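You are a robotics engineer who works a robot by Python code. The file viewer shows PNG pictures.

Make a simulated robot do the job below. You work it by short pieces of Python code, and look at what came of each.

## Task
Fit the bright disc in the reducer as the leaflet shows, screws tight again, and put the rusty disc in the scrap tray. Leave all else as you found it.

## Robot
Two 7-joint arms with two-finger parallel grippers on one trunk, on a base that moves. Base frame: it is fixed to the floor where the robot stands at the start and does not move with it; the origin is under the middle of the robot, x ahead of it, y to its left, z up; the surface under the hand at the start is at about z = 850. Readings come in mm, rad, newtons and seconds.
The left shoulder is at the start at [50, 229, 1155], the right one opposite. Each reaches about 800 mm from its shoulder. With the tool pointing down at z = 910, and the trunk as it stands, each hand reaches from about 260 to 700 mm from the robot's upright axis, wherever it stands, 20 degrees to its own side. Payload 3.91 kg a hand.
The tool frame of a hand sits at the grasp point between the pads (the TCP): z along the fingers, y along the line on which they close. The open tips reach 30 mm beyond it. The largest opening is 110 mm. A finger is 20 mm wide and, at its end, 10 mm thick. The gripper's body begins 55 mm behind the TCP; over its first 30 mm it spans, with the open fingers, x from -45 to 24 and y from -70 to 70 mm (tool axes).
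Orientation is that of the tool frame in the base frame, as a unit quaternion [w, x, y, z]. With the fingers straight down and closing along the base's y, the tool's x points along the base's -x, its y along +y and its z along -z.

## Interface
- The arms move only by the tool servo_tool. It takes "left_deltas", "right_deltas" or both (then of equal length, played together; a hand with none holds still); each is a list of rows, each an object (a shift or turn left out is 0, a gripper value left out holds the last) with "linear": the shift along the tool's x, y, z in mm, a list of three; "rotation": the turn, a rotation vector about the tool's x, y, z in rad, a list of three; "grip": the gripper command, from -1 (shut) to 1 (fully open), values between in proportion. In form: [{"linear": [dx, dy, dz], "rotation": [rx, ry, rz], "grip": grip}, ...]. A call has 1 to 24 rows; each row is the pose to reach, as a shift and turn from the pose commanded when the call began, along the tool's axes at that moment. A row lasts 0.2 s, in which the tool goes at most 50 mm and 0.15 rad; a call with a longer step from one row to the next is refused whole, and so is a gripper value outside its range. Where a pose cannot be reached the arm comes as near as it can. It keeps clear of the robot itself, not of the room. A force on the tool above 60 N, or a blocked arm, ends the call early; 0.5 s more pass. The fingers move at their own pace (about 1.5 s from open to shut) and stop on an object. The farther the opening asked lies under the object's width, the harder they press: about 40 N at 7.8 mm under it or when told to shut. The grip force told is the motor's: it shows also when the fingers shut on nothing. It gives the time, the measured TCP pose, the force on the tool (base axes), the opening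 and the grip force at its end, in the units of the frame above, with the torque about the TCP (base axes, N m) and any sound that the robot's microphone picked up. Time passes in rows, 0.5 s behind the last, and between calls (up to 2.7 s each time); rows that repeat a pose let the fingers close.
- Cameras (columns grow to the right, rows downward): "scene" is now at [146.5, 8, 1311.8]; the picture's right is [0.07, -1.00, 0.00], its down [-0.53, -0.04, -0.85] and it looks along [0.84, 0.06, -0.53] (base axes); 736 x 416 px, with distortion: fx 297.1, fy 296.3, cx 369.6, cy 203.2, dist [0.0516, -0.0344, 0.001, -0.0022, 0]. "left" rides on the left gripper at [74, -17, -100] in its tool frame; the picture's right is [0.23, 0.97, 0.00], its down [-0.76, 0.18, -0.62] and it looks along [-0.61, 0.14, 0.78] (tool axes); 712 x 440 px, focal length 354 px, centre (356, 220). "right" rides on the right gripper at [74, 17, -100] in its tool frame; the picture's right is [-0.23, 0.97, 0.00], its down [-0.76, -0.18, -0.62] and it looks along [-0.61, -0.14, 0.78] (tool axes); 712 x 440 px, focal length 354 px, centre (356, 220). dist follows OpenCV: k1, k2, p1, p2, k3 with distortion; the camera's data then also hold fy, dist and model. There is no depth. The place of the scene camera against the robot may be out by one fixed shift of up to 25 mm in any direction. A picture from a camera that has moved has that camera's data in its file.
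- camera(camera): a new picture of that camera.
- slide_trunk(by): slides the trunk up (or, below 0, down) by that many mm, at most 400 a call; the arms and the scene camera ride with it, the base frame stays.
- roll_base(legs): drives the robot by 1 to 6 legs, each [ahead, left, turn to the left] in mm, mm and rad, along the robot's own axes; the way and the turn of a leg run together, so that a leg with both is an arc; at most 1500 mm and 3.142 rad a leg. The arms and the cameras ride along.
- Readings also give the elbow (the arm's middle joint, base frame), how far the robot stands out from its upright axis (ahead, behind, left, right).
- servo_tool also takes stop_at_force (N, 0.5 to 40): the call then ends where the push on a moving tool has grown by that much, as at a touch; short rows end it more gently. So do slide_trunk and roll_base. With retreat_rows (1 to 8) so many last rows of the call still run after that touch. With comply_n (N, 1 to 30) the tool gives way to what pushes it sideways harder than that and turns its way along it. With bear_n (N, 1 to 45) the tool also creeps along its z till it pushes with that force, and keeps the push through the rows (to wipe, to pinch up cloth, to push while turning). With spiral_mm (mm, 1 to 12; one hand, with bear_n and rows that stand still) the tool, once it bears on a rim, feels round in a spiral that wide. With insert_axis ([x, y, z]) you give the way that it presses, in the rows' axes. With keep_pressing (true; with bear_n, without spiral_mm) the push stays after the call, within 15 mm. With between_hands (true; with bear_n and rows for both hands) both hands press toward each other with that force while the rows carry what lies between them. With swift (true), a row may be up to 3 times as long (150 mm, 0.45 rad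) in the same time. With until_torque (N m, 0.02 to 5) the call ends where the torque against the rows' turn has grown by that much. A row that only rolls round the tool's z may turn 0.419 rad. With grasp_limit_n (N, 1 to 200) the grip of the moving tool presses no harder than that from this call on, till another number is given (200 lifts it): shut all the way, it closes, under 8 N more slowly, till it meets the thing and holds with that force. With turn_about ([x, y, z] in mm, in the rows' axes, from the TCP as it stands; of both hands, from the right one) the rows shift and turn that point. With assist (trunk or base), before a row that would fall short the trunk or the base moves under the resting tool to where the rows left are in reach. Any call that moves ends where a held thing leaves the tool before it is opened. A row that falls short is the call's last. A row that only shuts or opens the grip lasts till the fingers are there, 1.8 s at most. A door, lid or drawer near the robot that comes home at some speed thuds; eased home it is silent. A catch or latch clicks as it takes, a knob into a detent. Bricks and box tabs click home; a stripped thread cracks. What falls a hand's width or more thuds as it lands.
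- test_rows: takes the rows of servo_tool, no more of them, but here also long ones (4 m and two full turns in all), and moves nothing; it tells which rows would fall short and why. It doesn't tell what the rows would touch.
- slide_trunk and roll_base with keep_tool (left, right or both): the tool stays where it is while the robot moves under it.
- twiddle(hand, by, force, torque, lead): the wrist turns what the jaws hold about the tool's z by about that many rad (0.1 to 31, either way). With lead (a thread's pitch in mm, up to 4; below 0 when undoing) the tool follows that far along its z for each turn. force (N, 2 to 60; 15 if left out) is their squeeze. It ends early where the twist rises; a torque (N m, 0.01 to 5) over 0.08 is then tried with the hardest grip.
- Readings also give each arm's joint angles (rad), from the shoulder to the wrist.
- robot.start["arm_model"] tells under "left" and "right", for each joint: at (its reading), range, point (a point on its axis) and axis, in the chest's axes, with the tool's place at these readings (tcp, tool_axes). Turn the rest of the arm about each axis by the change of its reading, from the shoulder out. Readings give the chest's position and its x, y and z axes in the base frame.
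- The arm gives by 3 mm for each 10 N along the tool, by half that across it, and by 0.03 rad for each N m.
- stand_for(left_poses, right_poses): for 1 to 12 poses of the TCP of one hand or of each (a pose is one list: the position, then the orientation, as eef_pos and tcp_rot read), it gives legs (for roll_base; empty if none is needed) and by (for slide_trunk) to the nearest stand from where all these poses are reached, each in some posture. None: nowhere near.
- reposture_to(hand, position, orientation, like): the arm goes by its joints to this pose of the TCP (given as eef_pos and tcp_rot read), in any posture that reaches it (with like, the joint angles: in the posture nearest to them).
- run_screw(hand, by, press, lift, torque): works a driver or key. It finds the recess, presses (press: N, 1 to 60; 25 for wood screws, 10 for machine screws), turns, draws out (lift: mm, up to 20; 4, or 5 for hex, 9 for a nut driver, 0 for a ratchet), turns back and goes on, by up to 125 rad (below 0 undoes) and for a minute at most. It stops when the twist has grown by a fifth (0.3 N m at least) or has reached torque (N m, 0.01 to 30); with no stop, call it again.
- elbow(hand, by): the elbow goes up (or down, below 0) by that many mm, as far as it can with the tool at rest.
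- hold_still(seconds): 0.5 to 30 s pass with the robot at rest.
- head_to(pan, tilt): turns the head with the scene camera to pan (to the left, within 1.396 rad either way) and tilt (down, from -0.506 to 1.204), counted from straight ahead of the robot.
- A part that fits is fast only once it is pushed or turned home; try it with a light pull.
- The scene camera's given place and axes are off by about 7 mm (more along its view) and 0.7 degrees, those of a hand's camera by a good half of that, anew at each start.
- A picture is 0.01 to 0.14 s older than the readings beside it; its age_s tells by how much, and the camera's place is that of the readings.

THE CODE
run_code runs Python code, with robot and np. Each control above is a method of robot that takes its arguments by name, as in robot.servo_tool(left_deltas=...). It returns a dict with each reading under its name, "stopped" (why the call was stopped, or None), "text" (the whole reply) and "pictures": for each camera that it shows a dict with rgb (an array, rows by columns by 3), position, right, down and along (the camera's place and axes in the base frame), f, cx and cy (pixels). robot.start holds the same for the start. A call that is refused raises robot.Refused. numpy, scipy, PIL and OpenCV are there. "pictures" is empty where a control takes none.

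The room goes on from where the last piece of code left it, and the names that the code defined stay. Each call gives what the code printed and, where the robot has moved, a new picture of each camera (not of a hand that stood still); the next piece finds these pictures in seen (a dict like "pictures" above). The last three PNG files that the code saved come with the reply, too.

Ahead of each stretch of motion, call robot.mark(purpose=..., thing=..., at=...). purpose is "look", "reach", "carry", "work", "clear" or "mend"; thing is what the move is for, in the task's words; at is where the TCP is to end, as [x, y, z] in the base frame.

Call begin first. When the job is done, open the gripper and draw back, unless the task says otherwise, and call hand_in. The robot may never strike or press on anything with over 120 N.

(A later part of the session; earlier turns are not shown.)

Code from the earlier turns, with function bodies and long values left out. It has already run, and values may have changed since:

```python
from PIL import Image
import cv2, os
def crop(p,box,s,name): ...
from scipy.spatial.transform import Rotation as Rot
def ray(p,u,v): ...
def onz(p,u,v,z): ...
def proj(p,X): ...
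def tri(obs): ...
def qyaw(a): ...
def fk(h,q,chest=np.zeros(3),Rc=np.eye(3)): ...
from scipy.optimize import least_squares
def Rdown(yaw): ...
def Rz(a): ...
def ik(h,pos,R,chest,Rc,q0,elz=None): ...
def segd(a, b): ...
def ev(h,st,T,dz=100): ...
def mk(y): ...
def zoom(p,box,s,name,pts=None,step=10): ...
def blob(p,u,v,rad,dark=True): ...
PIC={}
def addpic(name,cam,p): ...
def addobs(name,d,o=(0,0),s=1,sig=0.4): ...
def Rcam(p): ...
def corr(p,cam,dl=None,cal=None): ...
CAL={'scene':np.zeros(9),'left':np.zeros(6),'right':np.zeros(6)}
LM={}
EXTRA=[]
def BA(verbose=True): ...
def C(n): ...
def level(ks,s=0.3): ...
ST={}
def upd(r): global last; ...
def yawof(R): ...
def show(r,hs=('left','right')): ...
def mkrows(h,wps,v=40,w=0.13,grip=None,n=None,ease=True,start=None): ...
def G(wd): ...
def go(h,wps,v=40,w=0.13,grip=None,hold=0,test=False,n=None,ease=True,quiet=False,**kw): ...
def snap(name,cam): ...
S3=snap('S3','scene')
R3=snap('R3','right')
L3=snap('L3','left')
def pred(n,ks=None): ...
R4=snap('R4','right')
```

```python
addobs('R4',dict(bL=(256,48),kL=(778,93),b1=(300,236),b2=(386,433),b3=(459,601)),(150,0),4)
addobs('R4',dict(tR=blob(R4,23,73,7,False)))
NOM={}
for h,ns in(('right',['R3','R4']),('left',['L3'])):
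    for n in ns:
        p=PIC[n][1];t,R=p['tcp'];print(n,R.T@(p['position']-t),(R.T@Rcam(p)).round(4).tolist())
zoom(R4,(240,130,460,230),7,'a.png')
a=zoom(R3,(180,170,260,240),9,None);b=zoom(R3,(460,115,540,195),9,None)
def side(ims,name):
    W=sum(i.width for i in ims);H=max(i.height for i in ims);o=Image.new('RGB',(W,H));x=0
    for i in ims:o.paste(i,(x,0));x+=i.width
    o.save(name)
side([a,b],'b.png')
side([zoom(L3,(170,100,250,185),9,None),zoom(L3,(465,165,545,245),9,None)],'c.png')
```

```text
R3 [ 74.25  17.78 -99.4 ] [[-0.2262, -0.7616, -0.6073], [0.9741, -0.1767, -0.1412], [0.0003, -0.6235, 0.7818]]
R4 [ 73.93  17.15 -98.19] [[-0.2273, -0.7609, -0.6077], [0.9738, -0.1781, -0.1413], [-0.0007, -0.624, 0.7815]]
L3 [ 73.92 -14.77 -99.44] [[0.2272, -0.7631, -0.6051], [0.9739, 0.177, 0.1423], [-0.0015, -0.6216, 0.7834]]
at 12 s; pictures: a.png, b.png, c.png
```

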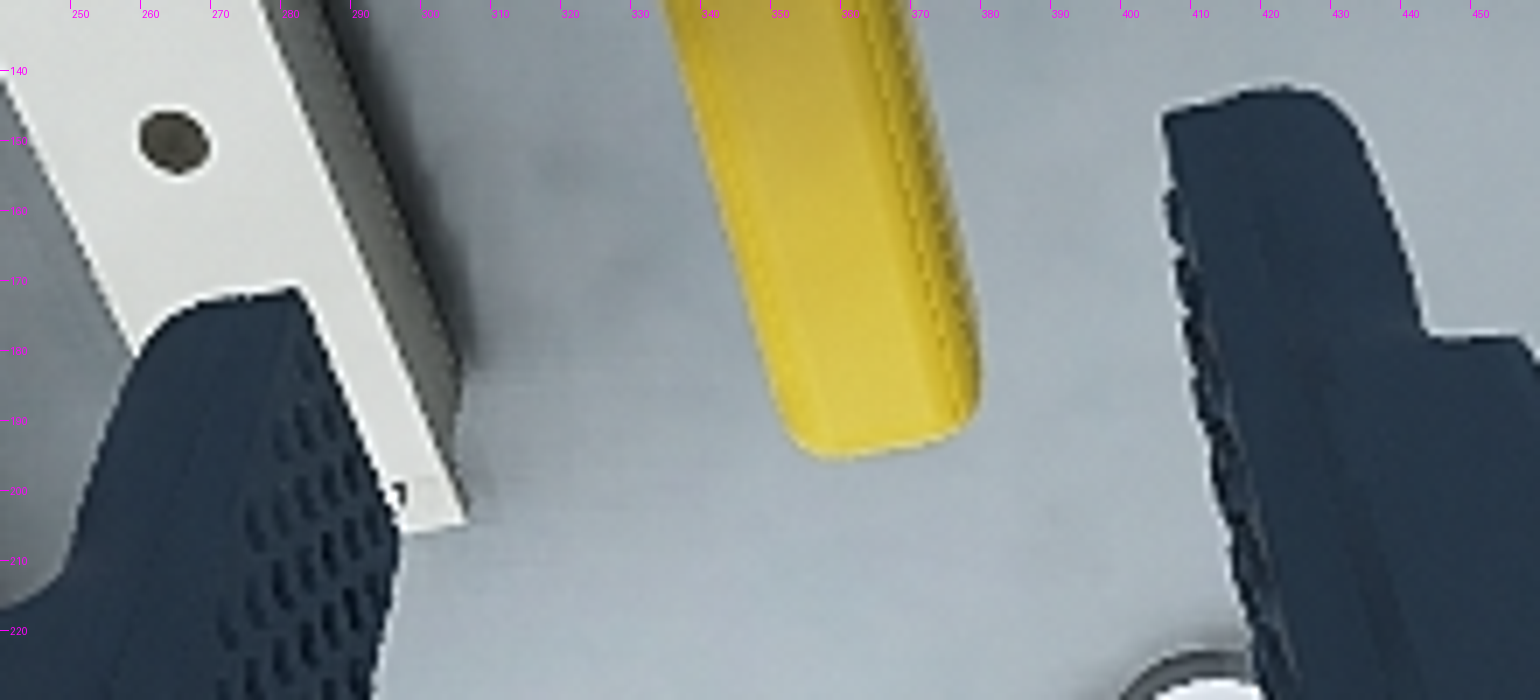

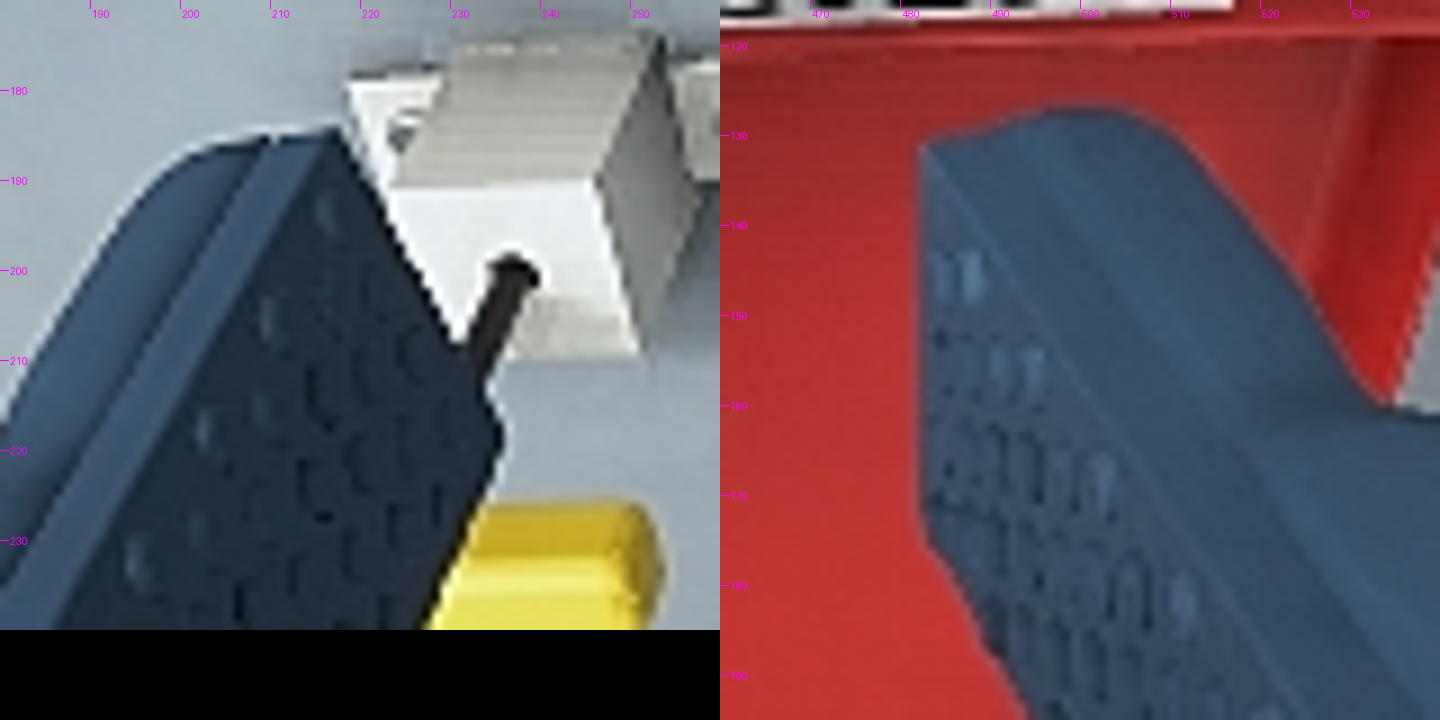

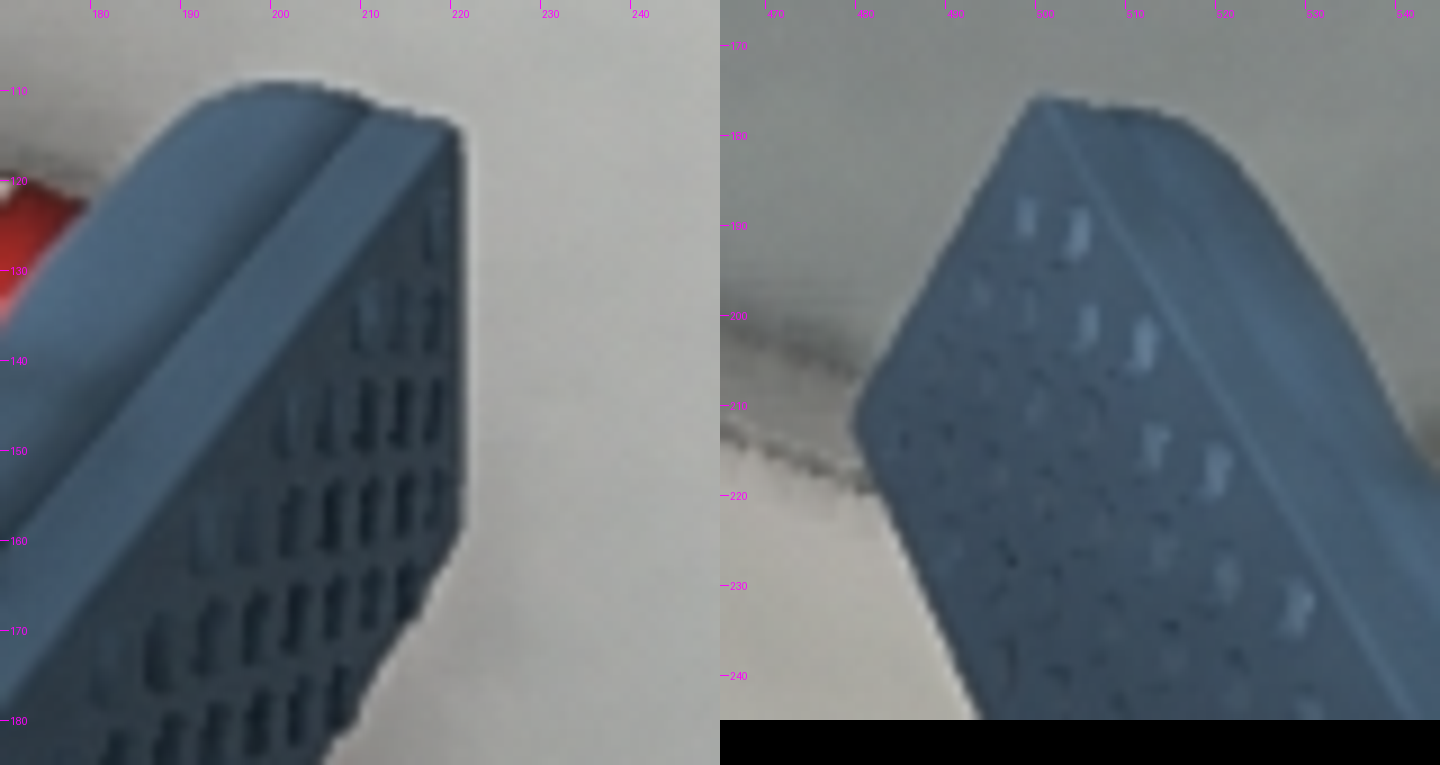

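```python
def nomcam(h):
    s=1 if h=='right' else -1
    al=np.array([-0.6070,-0.1414*s,0.7820]);al/=np.linalg.norm(al)
    rt=np.array([-0.2269*s,0.9739,0]);rt-=al*(rt@al);rt/=np.linalg.norm(rt)
    return dict(position=np.array([74,17.*s,-99.6]),right=rt,down=np.cross(al,rt),along=al,f=354.3,cx=356.,cy=220.)
NOM={h:nomcam(h) for h in('left','right')}
FT={'right':[([10,-25.15,30],(282.4,170.9)),([-10,-25.15,30],(297.1,206.4)),([10,25.15,30],(405.9,146.4)),([10,-54.9,30],(217.4,183.9)),([-10,-54.9,30],(236.2,218.7)),([10,54.9,30],(482.0,130.9)),([-10,54.9,30],(482.2,174.1))],
 'left':[([10,-55,30],(221.7,113.7)),([-10,-55,30],(221.7,159.1)),([10,55,30],(500.3,175.2)),([-10,55,30],(479.2,212.1))]}
def ftres(L,cal):
    return np.concatenate([(proj(corr(NOM[h],h,None,cal),[a for a,b in FT[h]])-np.array([b for a,b in FT[h]])).ravel()/0.8 for h in FT])
print(ftres(None,CAL)*0.8)
EXTRA.append(ftres);BA();print(ftres(None,CAL)*0.8)
def TC(h): return corr(NOM[h],h)
def tcp_of(n):
    h=PIC[n][0];q=C(n);c=TC(h);R=Rcam(q)@Rcam(c).T;return q['position']-R@c['position'],R
print(tcp_of('R4'),ST['right'][0])
```

```text
[ 6.18 -6.09  6.16 -4.12  0.73 -5.93  6.24 -5.69  6.5  -4.91 -0.16 -5.94 -0.13 -5.82  2.59 -2.75  2.58 -1.25 -2.38 -4.62 -2.38 -3.66]
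S0 rms 0.18 [-0.15 -0.39  0.42 -0.36 -0.47 -0.07] []
S1 rms 0.13 [ 0.22 -0.25 -0.11 -0.15  0.32 -0.38] []
S2 rms 0.15 [ 0.06 -0.35 -0.26 -0.32 -0.25 -0.48] []
R0 rms 0.16 [ 0.24  0.32  0.08  0.09 -0.25 -0.39] []
R2 rms 0.14 [-0.02 -0.54  0.06 -0.91 -0.25  0.47] []
L0 rms 0.12 [ 0.39  0.17 -0.48  0.39 -0.19 -0.13] []
L2 rms 0.23 [-0.55  0.32 -0.5   0.87  1.2  -0.2 ] []
S3 rms 0.17 [-0.36  1.2  -0.06  0.46  0.3   0.52] []
R3 rms 0.2 [-0.09 -0.67  1.01  0.06 -0.23 -0.04] []
L3 rms 0.16 [ 0.39 -0.39  0.39 -1.13 -1.14  0.01] []
R4 rms 0.16 [-0.17  0.9  -0.4   1.11 -0.79 -1.19] []
scene [ -0.21  -1.45   2.4    5.09  23.77  -0.57 -10.53  -1.69  -7.02] +- [3.81 3.25 4.26 2.14 1.94 1.7  3.84 3.91 3.87]
left [-2.4  -0.46  6.94 -0.22 -2.84 -5.05] +- [0.49 0.46 0.39 2.81 2.78 1.75]
right [ 2.49 -4.   -0.41  1.03  6.95 -4.01] +- [0.33 0.33 0.43 1.98 1.73 1.53]
b1 [755.38  11.25 870.55] +- [0.7 0.7 1. ]
b2 [755.8  -28.61 870.54] +- [0.7 0.7 1. ]
b3 [756.23 -68.62 870.57] +- [0.7 0.8 1. ]
b4 [ 756.63 -108.52  870.56] +- [0.9 1.  1. ]
bL [754.92  41.23 852.81] +- [0.7 0.7 1. ]
hub [579.   119.51 926.15] +- [0.6 0.5 0.9]
kL [849.91  12.14 853.17] +- [0.8 0.8 1.1]
kh [850.62 -17.76 897.53] +- [1.5 0.9 1.6]
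lfT [ 642.14  -34.23 1111.78] +- [0.7 0.8 0.9]
p22 [511.82 334.15 864.47] +- [1.  0.8 1.5]
sBL [634.58 176.08 917.31] +- [0.6 0.6 0.8]
sBR [636.02  64.03 917.27] +- [0.6 0.6 0.8]
sFL [522.8  174.88 917.29] +- [0.6 0.5 0.8]
sFR [524.01  62.43 917.2 ] +- [0.6 0.6 0.8]
sm [676.82 320.52 864.37] +- [0.8 0.7 1. ]
smL [676.23 350.77 853.25] +- [0.9 0.8 1. ]
smR [677.07 290.64 853.21] +- [0.8 0.8 1. ]
tL [578.62 203.52 853.47] +- [0.6 0.6 1. ]
tR [580.01  34.91 854.55] +- [0.7 0.6 0.9]
[ 1.09 -0.56  1.77  1.85 -1.4  -0.64 -0.36 -0.07  0.81  1.1  -0.25 -0.82 -0.26 -0.03 -0.13 -0.51 -0.05  1.79  0.37 -1.04 -0.28  0.31]
(array([ 849.77,  -16.83, 1063.95]), array([[-0.,  1., -0.],
       [ 1.,  0.,  0.],
       [ 0., -0., -1.]])) [ 849.8  -17.7 1065.8]
at 12 s; pictures: none, as the robot has not moved
```

```python
def ymask(p):
    hsv=cv2.cvtColor(p['rgb'],cv2.COLOR_RGB2HSV);return ((hsv[...,0]>20)&(hsv[...,0]<33)&(hsv[...,1]>110)&(hsv[...,2]>90))
def contour(mask,near):
    cs,_=cv2.findContours(cv2.resize(mask.astype(np.uint8),None,fx=4,fy=4,interpolation=cv2.INTER_NEAREST),cv2.RETR_EXTERNAL,cv2.CHAIN_APPROX_NONE)
    c=min([c for c in cs if len(c)>60],key=lambda c:np.linalg.norm(c[:,0].mean(0)/4-near));return (c[:,0]+.5)/4
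dirs=np.array([[np.cos(a),np.sin(a)] for a in np.linspace(0,2*np.pi,48,endpoint=False)])
sph=np.array([[np.cos(a)*np.cos(b),np.sin(a)*np.cos(b),np.sin(b)] for a in np.linspace(0,2*np.pi,16,endpoint=False) for b in np.linspace(-1.57,1.57,9)])
cons={n:contour(ymask(PIC[n][1]),proj(C(n),[850,-18,978])[0]) for n in('R4','S2','S3')}
def hp(x):
    c=np.array([[i*(x[4]-x[7]),j*(x[5]-x[7]),k*(x[6]-x[7])] for i in(-1,1) for j in(-1,1) for k in(-1,1)])
    return ((c[:,None]+sph[None]*x[7]).reshape(-1,3))@Rz(x[3]).T+x[:3]
def res(x): return np.concatenate([((proj(C(n),hp(x))@dirs.T).max(0)-(cons[n]@dirs.T).max(0)) for n in cons])
s=least_squares(res,[850,-18,978,0,8,40,9,4]);print(s.x,np.std(s.fun))
```

```text
[850.04 -17.57 978.03   0.01   8.55  41.02   9.52   4.32] 0.3608141786630938
at 12 s; pictures: none, as the robot has not moved
```

```python
def useest(n):
    h=PIC[n][0];p,R=tcp_of(n);p2,R2_=PIC[n][1]['tcp']
    ST[h]=(0.65*p+0.35*p2,R@Rot.from_rotvec(0.35*Rot.from_matrix(R.T@R2_).as_rotvec()).as_matrix())
useest('R4')
robot.mark(purpose='reach',thing='hex key',at=[850,-18,988])
r=go('right',[([850.1,-17.6,988],-np.pi/2+0.01)],v=25,grip=G(36))
def grip(h,g,hold=0,**kw):
    r=upd(robot.servo_tool(**{h+'_deltas':[{'grip':g}]*(1+hold)},**kw));show(r,(h,));return r
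r=grip('right',-1)
```

```text
t 13.5 stopped None
right [850.2 -18.3 988.3] yaw -1.559 z [ 2.9 -5.6] F [-0.4, 0.1, 0.6] M [-0.01, -0.01, -0.01] w 36.6 g 0.0 
   q [1.48, 0.688, -1.677, 0.976, -1.543, 1.396, -1.093] elb [577.7, -135.8, 1230.6]
  > right joints allow a turn about the tool's z of: [4.014, -1.92]
t 14.2 stopped None
right [850.2 -18.3 988.3] yaw -1.559 z [ 2.9 -5.6] F [-0.4, 1.1, 0.0] M [-0.03, -0.02, 0.01] w 17.1 g 40.0 
   q [1.48, 0.688, -1.677, 0.976, -1.543, 1.396, -1.093] elb [577.7, -135.8, 1230.6]
  > right joints allow a turn about the tool's z of: [4.014, -1.92]
at 14 s; pictures: scene, right
```

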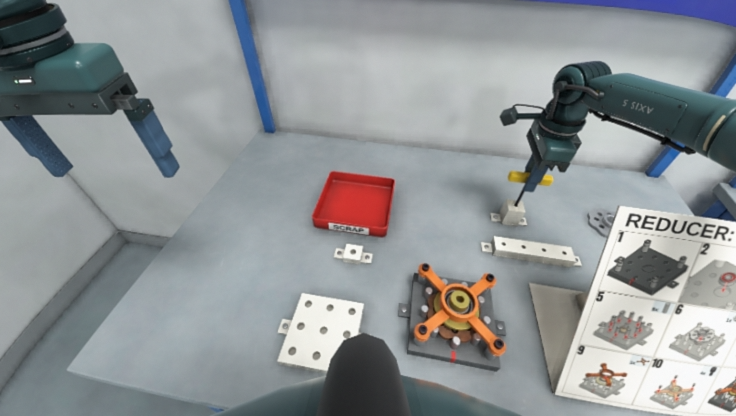

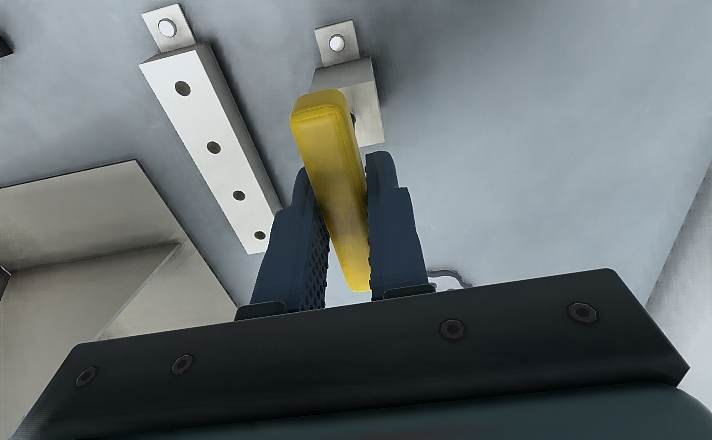

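```python
R5=snap('R5','right')
def autoobs(n,ks,rads,dark):
    pr=pred(n,ks);addobs(n,{k:blob(PIC[n][1],*pr[k],rads[i],dark[i]) for i,k in enumerate(ks)})
autoobs('R5',['b1','b2','b3'],[11,9.5,8.5],[1,1,1])
addobs('R5',dict(bL=(167,28),kL=(337,43.5)),sig=0.7)
BA(False);print(tcp_of('R5'));KEYPOSE=tcp_of('R5');useest('R5')
robot.mark(purpose='carry',thing='hex key to the back-left screw',at=[635,176,1075])
p=ST['right'][0]
r=go('right',[(p+[0,0,45],None)],v=15,quiet=True)
r=go('right',[(p+[0,0,85],None),([770,90,1095],-np.pi/2),([634.6,176,1075],-np.pi/2)],v=40)
R6=snap('R6','right');S6=snap('S6','scene')
zoom(R6,(200,0,520,240),5,'a.png',list(pred('R6').values()))
zoom(S6,(380,130,520,320),7,'b.png')
```

```text
(array([850.92, -18.49, 988.21]), array([[-0.01,  1.  ,  0.  ],
       [ 1.  ,  0.01, -0.  ],
       [-0.  ,  0.  , -1.  ]]))
t 17.9 stopped None
right [ 632.9  177.6 1073.4] yaw -1.568 z [-2.8 -0. ] F [-0.3, 0.6, -1.3] M [0.01, 0.05, 0.03] w 17.1 g 40.5 
   q [1.621, 0.625, -1.606, 1.909, -1.532, 1.553, -0.089] elb [590.5, -118.5, 1269.9]
  > right joints allow a turn about the tool's z of: [3.142, -2.793]
at 18 s; pictures: scene, right, a.png, b.png
```

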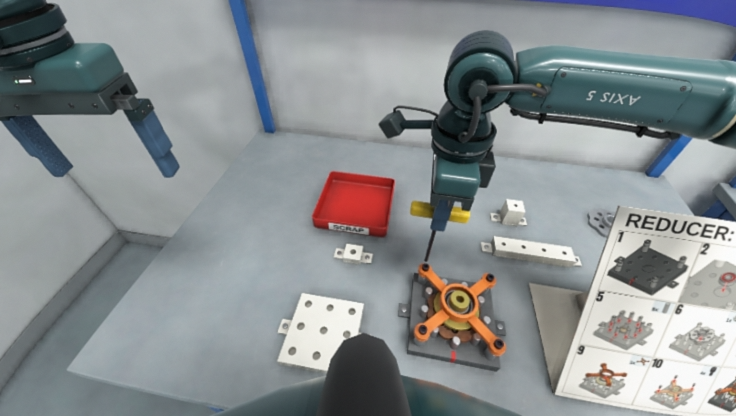

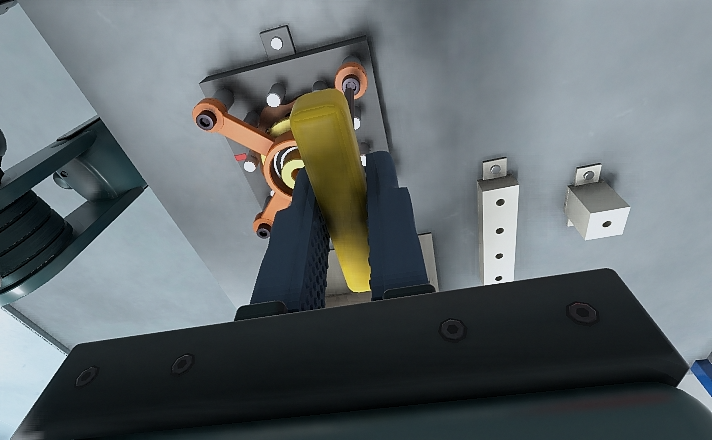

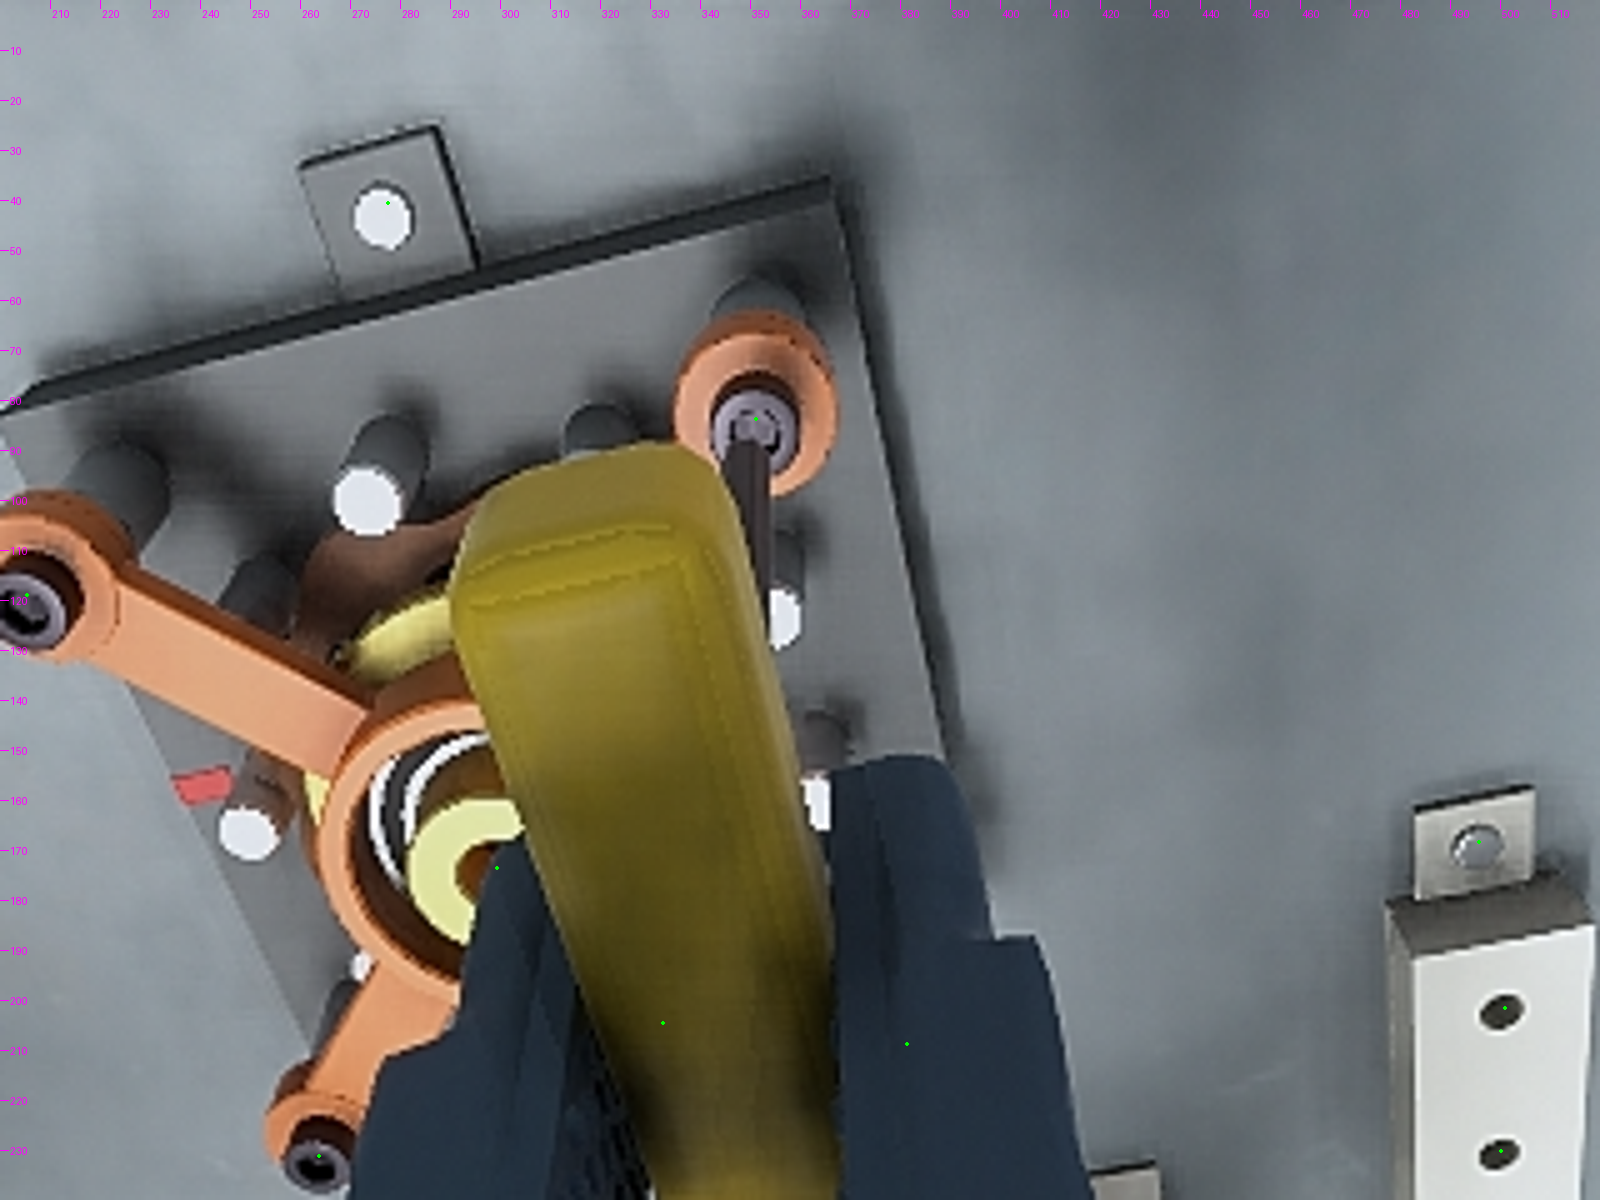

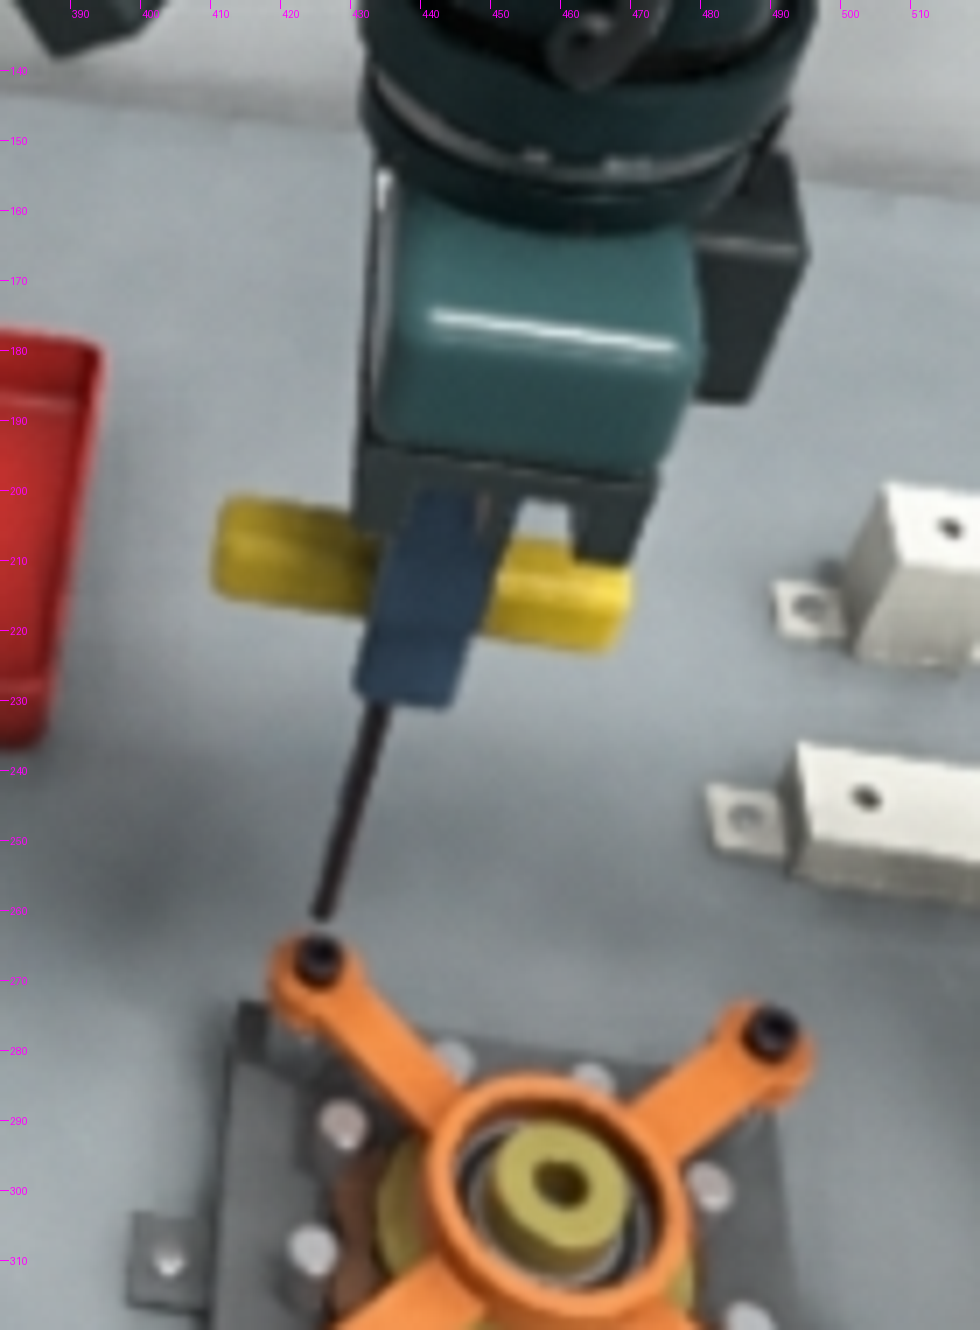

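```python
addobs('R6',dict(tL=(383,217),sBL=(756,432),sFL=(24,610),sFR=(316,1167),bL=(1477,846),b1=(1501,1011),b2=(1499,1154)),(200,0),5)
addobs('R6',dict(kh=blob(R6,607,224,7),b3=blob(R6,499,256,6)),sig=0.3)
addobs('S6',dict(sBL=(320,957),sBR=(773,1029),hub=(562,1183),b1=(866,797),bL=(747,818),kL=(810,606),kh=(951,527)),(380,130),7)
BA()
tip,e=tri([(C('R6'),349.4,91.2),(C('S6'),426,260.2)]);print(tip,e)
p,R=tcp_of('R6');print(p,R.T@(tip-p))
zoom(R6,(325,60,380,115),20,'a.png')
```

```text
S0 rms 0.19 [-0.12 -0.47  0.43 -0.61 -0.5  -0.31] []
S1 rms 0.15 [ 0.27 -0.29 -0.1  -0.17  0.32 -0.56] []
S2 rms 0.16 [ 0.07 -0.61 -0.19 -0.64 -0.31 -0.4 ] []
R0 rms 0.16 [ 0.17  0.23  0.01 -0.2  -0.06 -0.56] []
R2 rms 0.15 [ 0.04 -1.02  0.   -1.33 -0.23  0.9 ] []
L0 rms 0.13 [ 0.36  0.01 -0.37  0.42 -0.21 -0.3 ] []
L2 rms 0.24 [-0.52  0.22 -0.43  0.67  1.09 -0.25] []
S3 rms 0.17 [-0.38  0.87 -0.01  0.12  0.19  0.58] []
R3 rms 0.22 [-0.02 -1.13  0.99 -0.39 -0.35  0.19] []
L3 rms 0.17 [ 0.4  -0.41  0.4  -1.21 -1.16 -0.01] []
R4 rms 0.14 [-0.26  0.54 -0.32  0.77 -0.4  -0.75] []
R5 rms 0.11 [-0.1   0.47  0.12  0.3   0.13 -0.42] []
R6 rms 0.17 [ 0.19  0.94 -0.25  0.42 -1.53 -1.17] []
S6 rms 0.11 [-0.12  0.5  -0.14  1.01  0.31  0.21] []
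scene [ -0.11  -1.24   2.5    5.04  23.25   0.29 -10.36  -2.06  -6.75] +- [3.8  3.21 4.21 1.92 1.7  1.58 3.78 3.89 3.8 ]
left [-2.15 -0.48  6.84 -0.57 -4.48 -5.06] +- [0.46 0.44 0.39 2.66 2.61 1.71]
right [ 2.39 -4.02 -0.54  1.    7.16 -2.75] +- [0.29 0.29 0.42 1.67 1.44 1.36]
b1 [755.3   10.86 870.54] +- [0.5 0.5 0.8]
b2 [755.73 -29.04 870.55] +- [0.5 0.5 0.8]
b3 [756.15 -69.02 870.56] +- [0.5 0.6 0.8]
b4 [ 756.52 -108.96  870.55] +- [0.8 0.8 0.8]
bL [754.89  40.84 852.97] +- [0.5 0.5 0.8]
hub [578.86 119.03 926.62] +- [0.5 0.5 0.8]
kL [849.84  11.74 853.4 ] +- [0.5 0.6 0.9]
kh [850.44 -18.2  897.66] +- [0.8 0.7 1. ]
lfT [ 642.    -34.72 1111.84] +- [0.7 0.8 0.9]
p22 [511.7  333.54 865.13] +- [1.  0.7 1.4]
sBL [634.62 175.56 917.76] +- [0.5 0.5 0.7]
sBR [635.83  63.68 917.79] +- [0.5 0.5 0.7]
sFL [522.61 174.38 917.85] +- [0.5 0.5 0.6]
sFR [523.66  62.06 917.83] +- [0.5 0.5 0.7]
sm [676.85 319.96 864.75] +- [0.7 0.6 0.9]
smL [676.24 350.21 853.67] +- [0.8 0.7 0.9]
smR [677.03 290.1  853.68] +- [0.7 0.7 0.9]
tL [578.42 202.91 853.93] +- [0.5 0.5 0.8]
tR [580.01  34.56 854.72] +- [0.6 0.5 0.8]
[634.71 178.28 937.33] [array([0.3, 0.7]), array([-0.3,  0.1])]
[ 635.1   177.1  1072.84] [  0.96  -0.3  135.51]
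at 18 s; pictures: a.png
```

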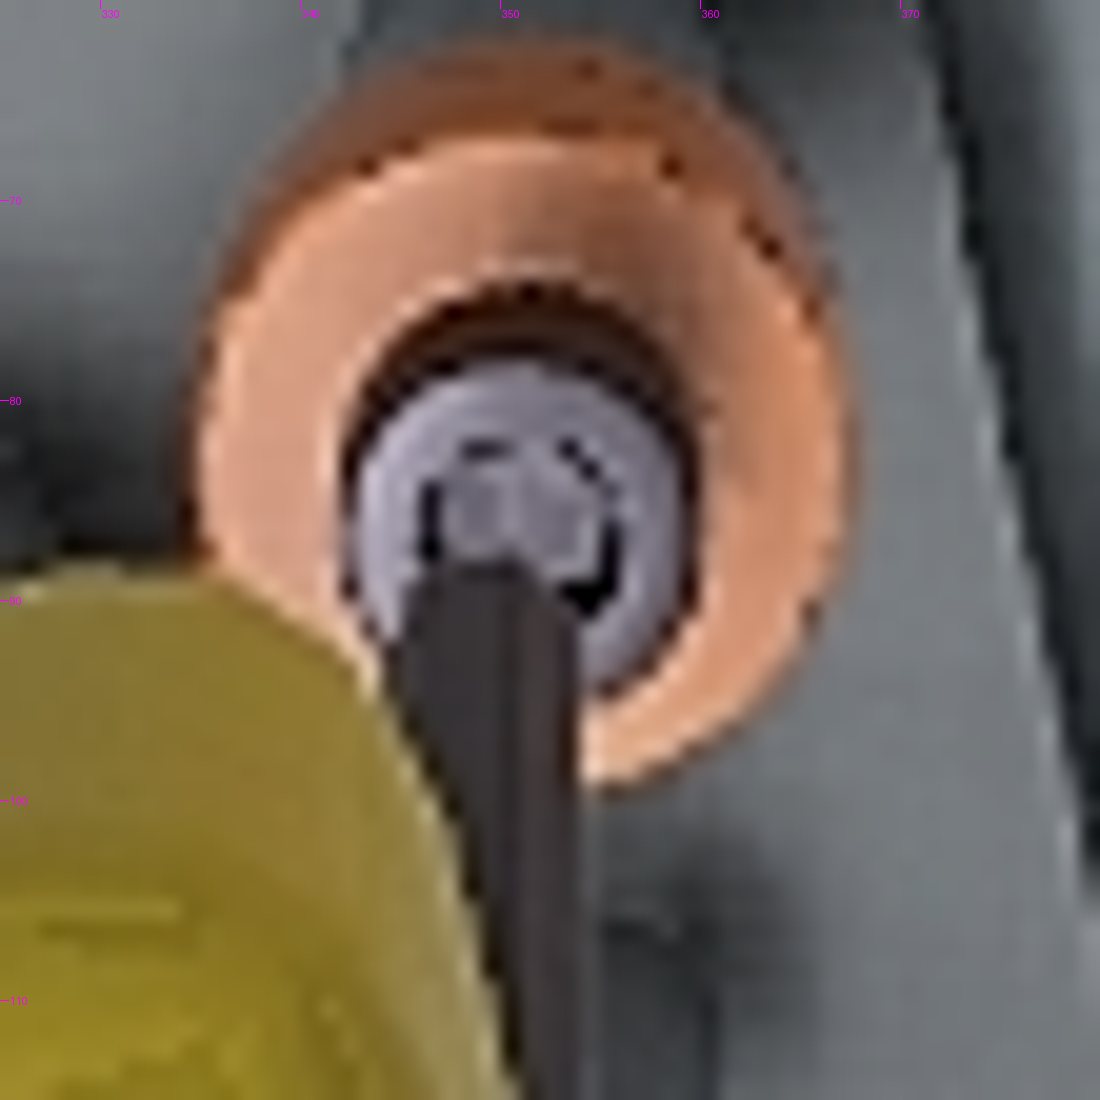

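```python
TIP=np.array([0.4,-0.3,135.5])
ST['right']=tcp_of('R6')
def tip_to(X,yaw): 
    R=Rdown(yaw);return (np.array(X,float)-R@TIP,R)
robot.mark(purpose='work',thing='back-left screw',at=[634.6,175.6,1059])
r=go('right',[tip_to(LM['sBL']+[0,0,6],-np.pi/2)],v=15)
r=upd(robot.run_screw(hand='right',by=-25,press=10,lift=5));show(r,('right',))
R7=snap('R7','right');S7=snap('S7','scene')
zoom(R7,(250,20,450,180),7,'a.png');zoom(S7,(380,200,520,330),8,'b.png')
```

```text
t 18.8 stopped None
right [ 634.6  175.8 1059.8] yaw -1.568 z [-2.8 -0. ] F [-0.6, -0.1, -0.5] M [0.0, -0.01, 0.0] w 17.1 g 39.8 
   q [1.599, 0.63, -1.62, 1.911, -1.559, 1.532, -0.093] elb [589.6, -118.1, 1265.3]
  > right joints allow a turn about the tool's z of: [2.967, -2.793]
t 75.5 stopped None
right [ 632.4  175.9 1060.9] yaw 0.362 z [19.7  3.6] F [-0.4, 0.8, -0.5] M [0.01, -0.02, -0.01] w 17.1 g 39.8 
   q [1.496, 0.634, -1.491, 1.932, -1.632, 1.618, -2.012] elb [583.6, -121.2, 1235.1]
  > turned: -14.853
at 76 s; pictures: scene, right, a.png, b.png
```

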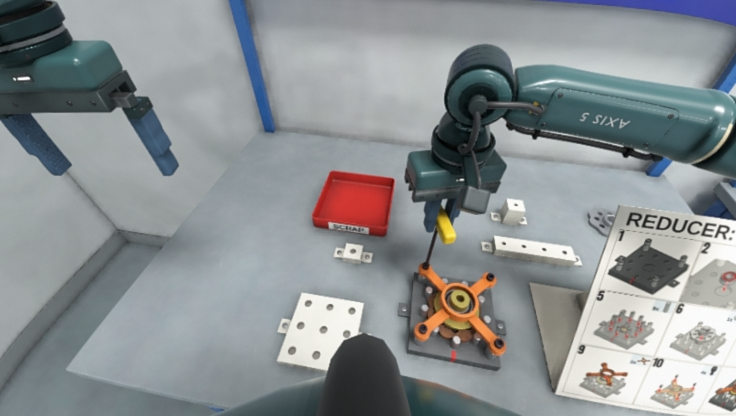

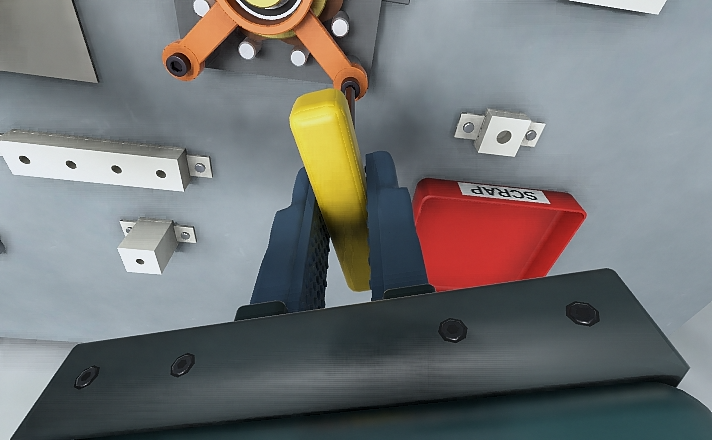

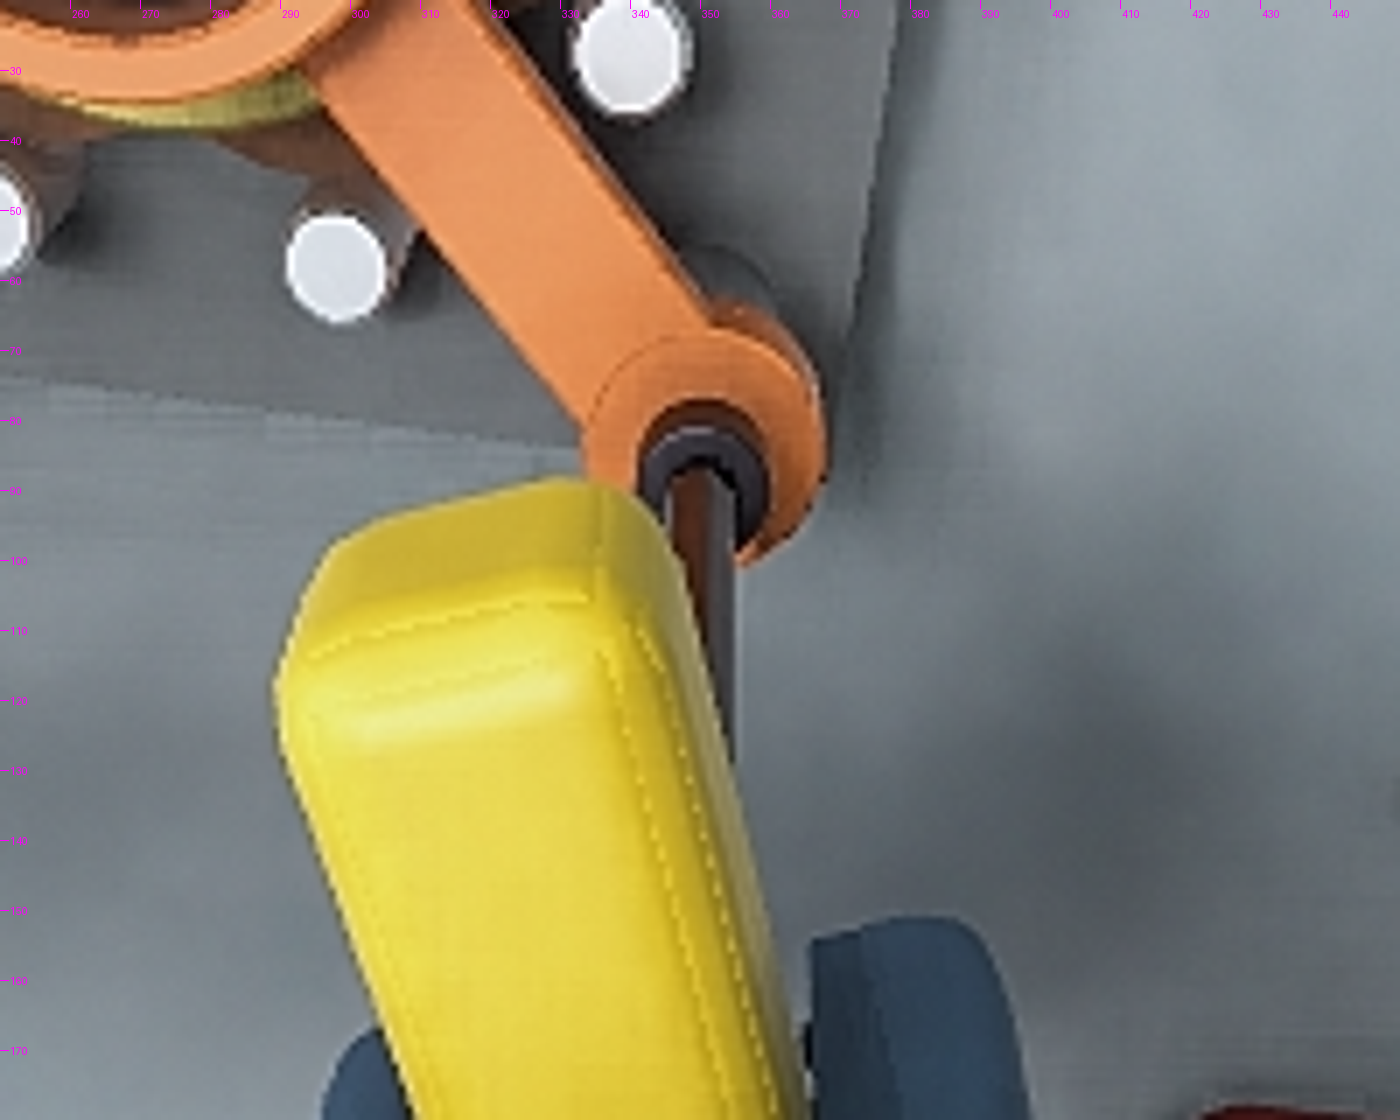

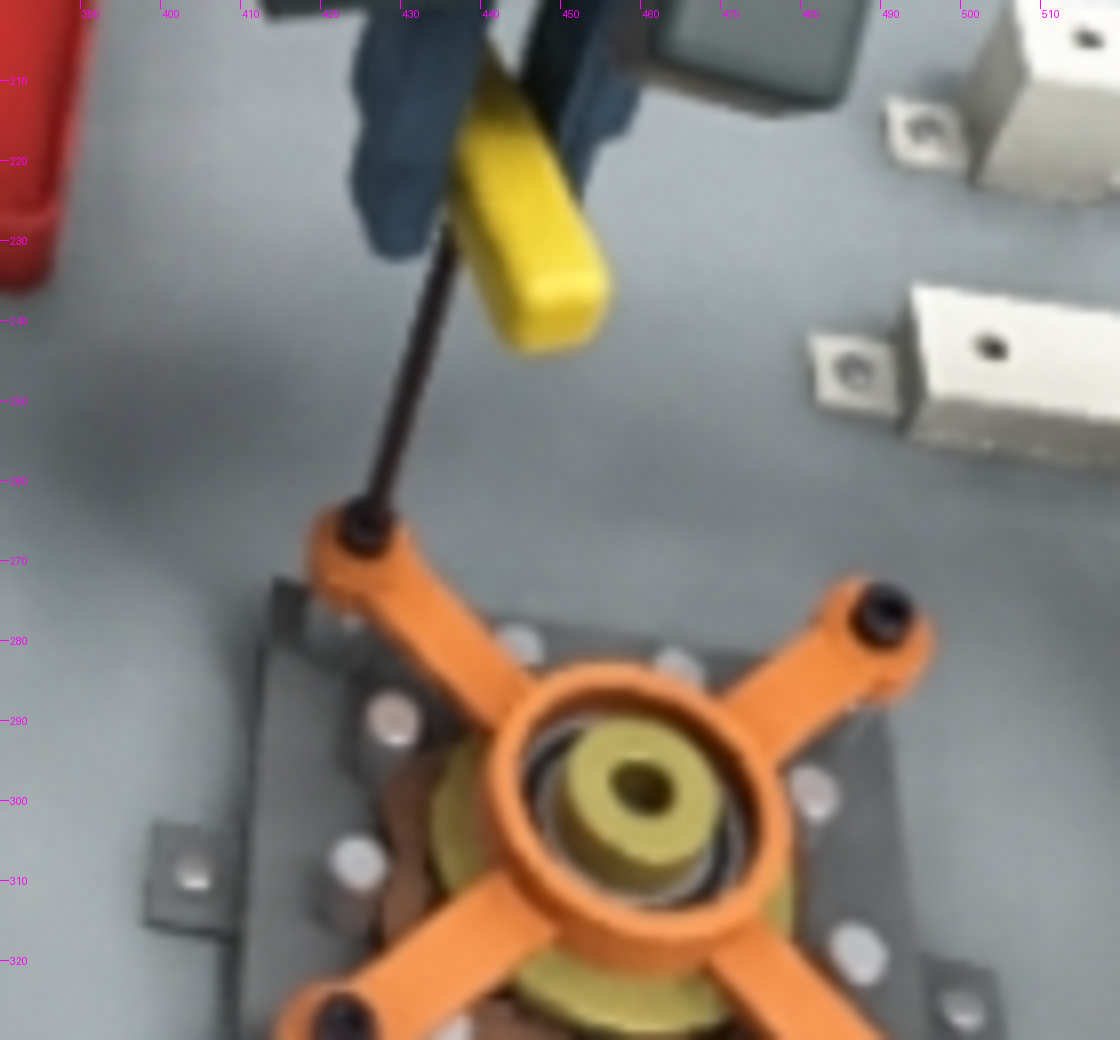

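```python
from scipy.ndimage import map_coordinates, gaussian_filter
def edgepts(p,q,c,rad,arcs=((0,360),),search=2.5,n=72,minc=6,pol=0,chan=None,Rm=None):
    """edge points near the projected horizontal circle"""
    img=p['rgb'].astype(float)
    if chan is not None: img=(img@np.array(chan,float))[...,None]
    out=[]
    for a in np.linspace(0,360,n,endpoint=False):
        if not any((a-lo)%360<=(hi-lo) for lo,hi in arcs): continue
        t=np.radians(a);M=np.eye(3) if Rm is None else Rm
        e=M@np.array([np.cos(t),np.sin(t),0]);tn=M@np.array([-np.sin(t),np.cos(t),0])
        u0,u1,u2=proj(q,[c+rad*e,c+rad*e+0.1*tn,c+(rad+.1)*e])
        tt=(u1-u0)/np.linalg.norm(u1-u0);nn=np.array([tt[1],-tt[0]]);nn*=np.sign(nn@(u2-u0))
        s=np.arange(-search-1,search+1.01,0.25);pp=u0[None]+s[:,None]*nn
        if (pp<1).any() or (pp[:,0]>img.shape[1]-1).any() or (pp[:,1]>img.shape[0]-1).any(): continue
        pr=np.stack([np.mean([map_coordinates(img[...,k],[pp[:,1]-.5+d*tt[1],pp[:,0]-.5+d*tt[0]],order=1) for d in(-.5,0,.5)],0) for k in range(img.shape[2])],1)
        d=pr[4:]-pr[:-4]
        g=np.linalg.norm(d,axis=1) if pol==0 else pol*d.mean(1)
        g=gaussian_filter(g,1);i=np.argmax(g[2:-2])+2
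        if g[i]<minc or i in(2,len(g)-3): continue
        den=g[i-1]-2*g[i]+g[i+1];f=0.5*(g[i-1]-g[i+1])/den if den<0 else 0
        out.append(u0+(s[i+2]+f*0.25)*nn)
    return np.array(out)
def fitcirc(p,q,c,rad,fixr=False,it=2,**kw):
    c=np.array(c,float)
    for k in range(it):
        E=edgepts(p,q,c,rad,**kw);X=np.array([onz(q,u,v,c[2]) for u,v in E])
        s=least_squares(lambda x:np.hypot(X[:,0]-x[0],X[:,1]-x[1])-(rad if fixr else x[2]),[c[0],c[1],rad],loss='cauchy',f_scale=0.2)
        c[:2]=s.x[:2];rad=rad if fixr else s.x[2]
        kw['search']=min(kw.get('search',2.5),1.5)
    return c,round(rad,2),round(np.median(np.abs(s.fun)),2),E
autoobs('R7',['b1','b2','b3','b4','sm','kh'],[8,8,8,8,10,7],[1]*6)
addobs('R7',dict(sBR=(177.3,66)),sig=1.0)
BA(False);q=C('R7');print(tcp_of('R7'))
for z in(909.8,):
    c,rr,e,E=fitcirc(R7,q,[634.6,175.6,z],12,arcs=((30,200),),search=2);print(c,rr,e)
c2,r2,e,E2=fitcirc(R7,q,[634.6,175.6,921],6.3,arcs=((40,110),(170,215),(270,330)),search=1.5);print(c2,r2,e)
c3,r3,e,E3=fitcirc(R7,q,[635.8,63.7,909.8],12,arcs=((200,420),));print(c3,r3,e)
zoom(R7,(325,55,380,110),16,'a.png',np.r_[E,E2]);zoom(R7,(150,35,210,95),16,'b.png',E3)
```

```text
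(array([ 633.18,  175.64, 1061.04]), array([[-0.93, -0.36,  0.02],
       [-0.36,  0.93,  0.  ],
       [-0.02, -0.  , -1.  ]]))
[635.   176.22 909.8 ] 11.63 0.09
[635.08 175.96 921.  ] 6.32 0.07
[635.88  63.67 909.8 ] 11.94 0.19
at 76 s; pictures: a.png, b.png
```

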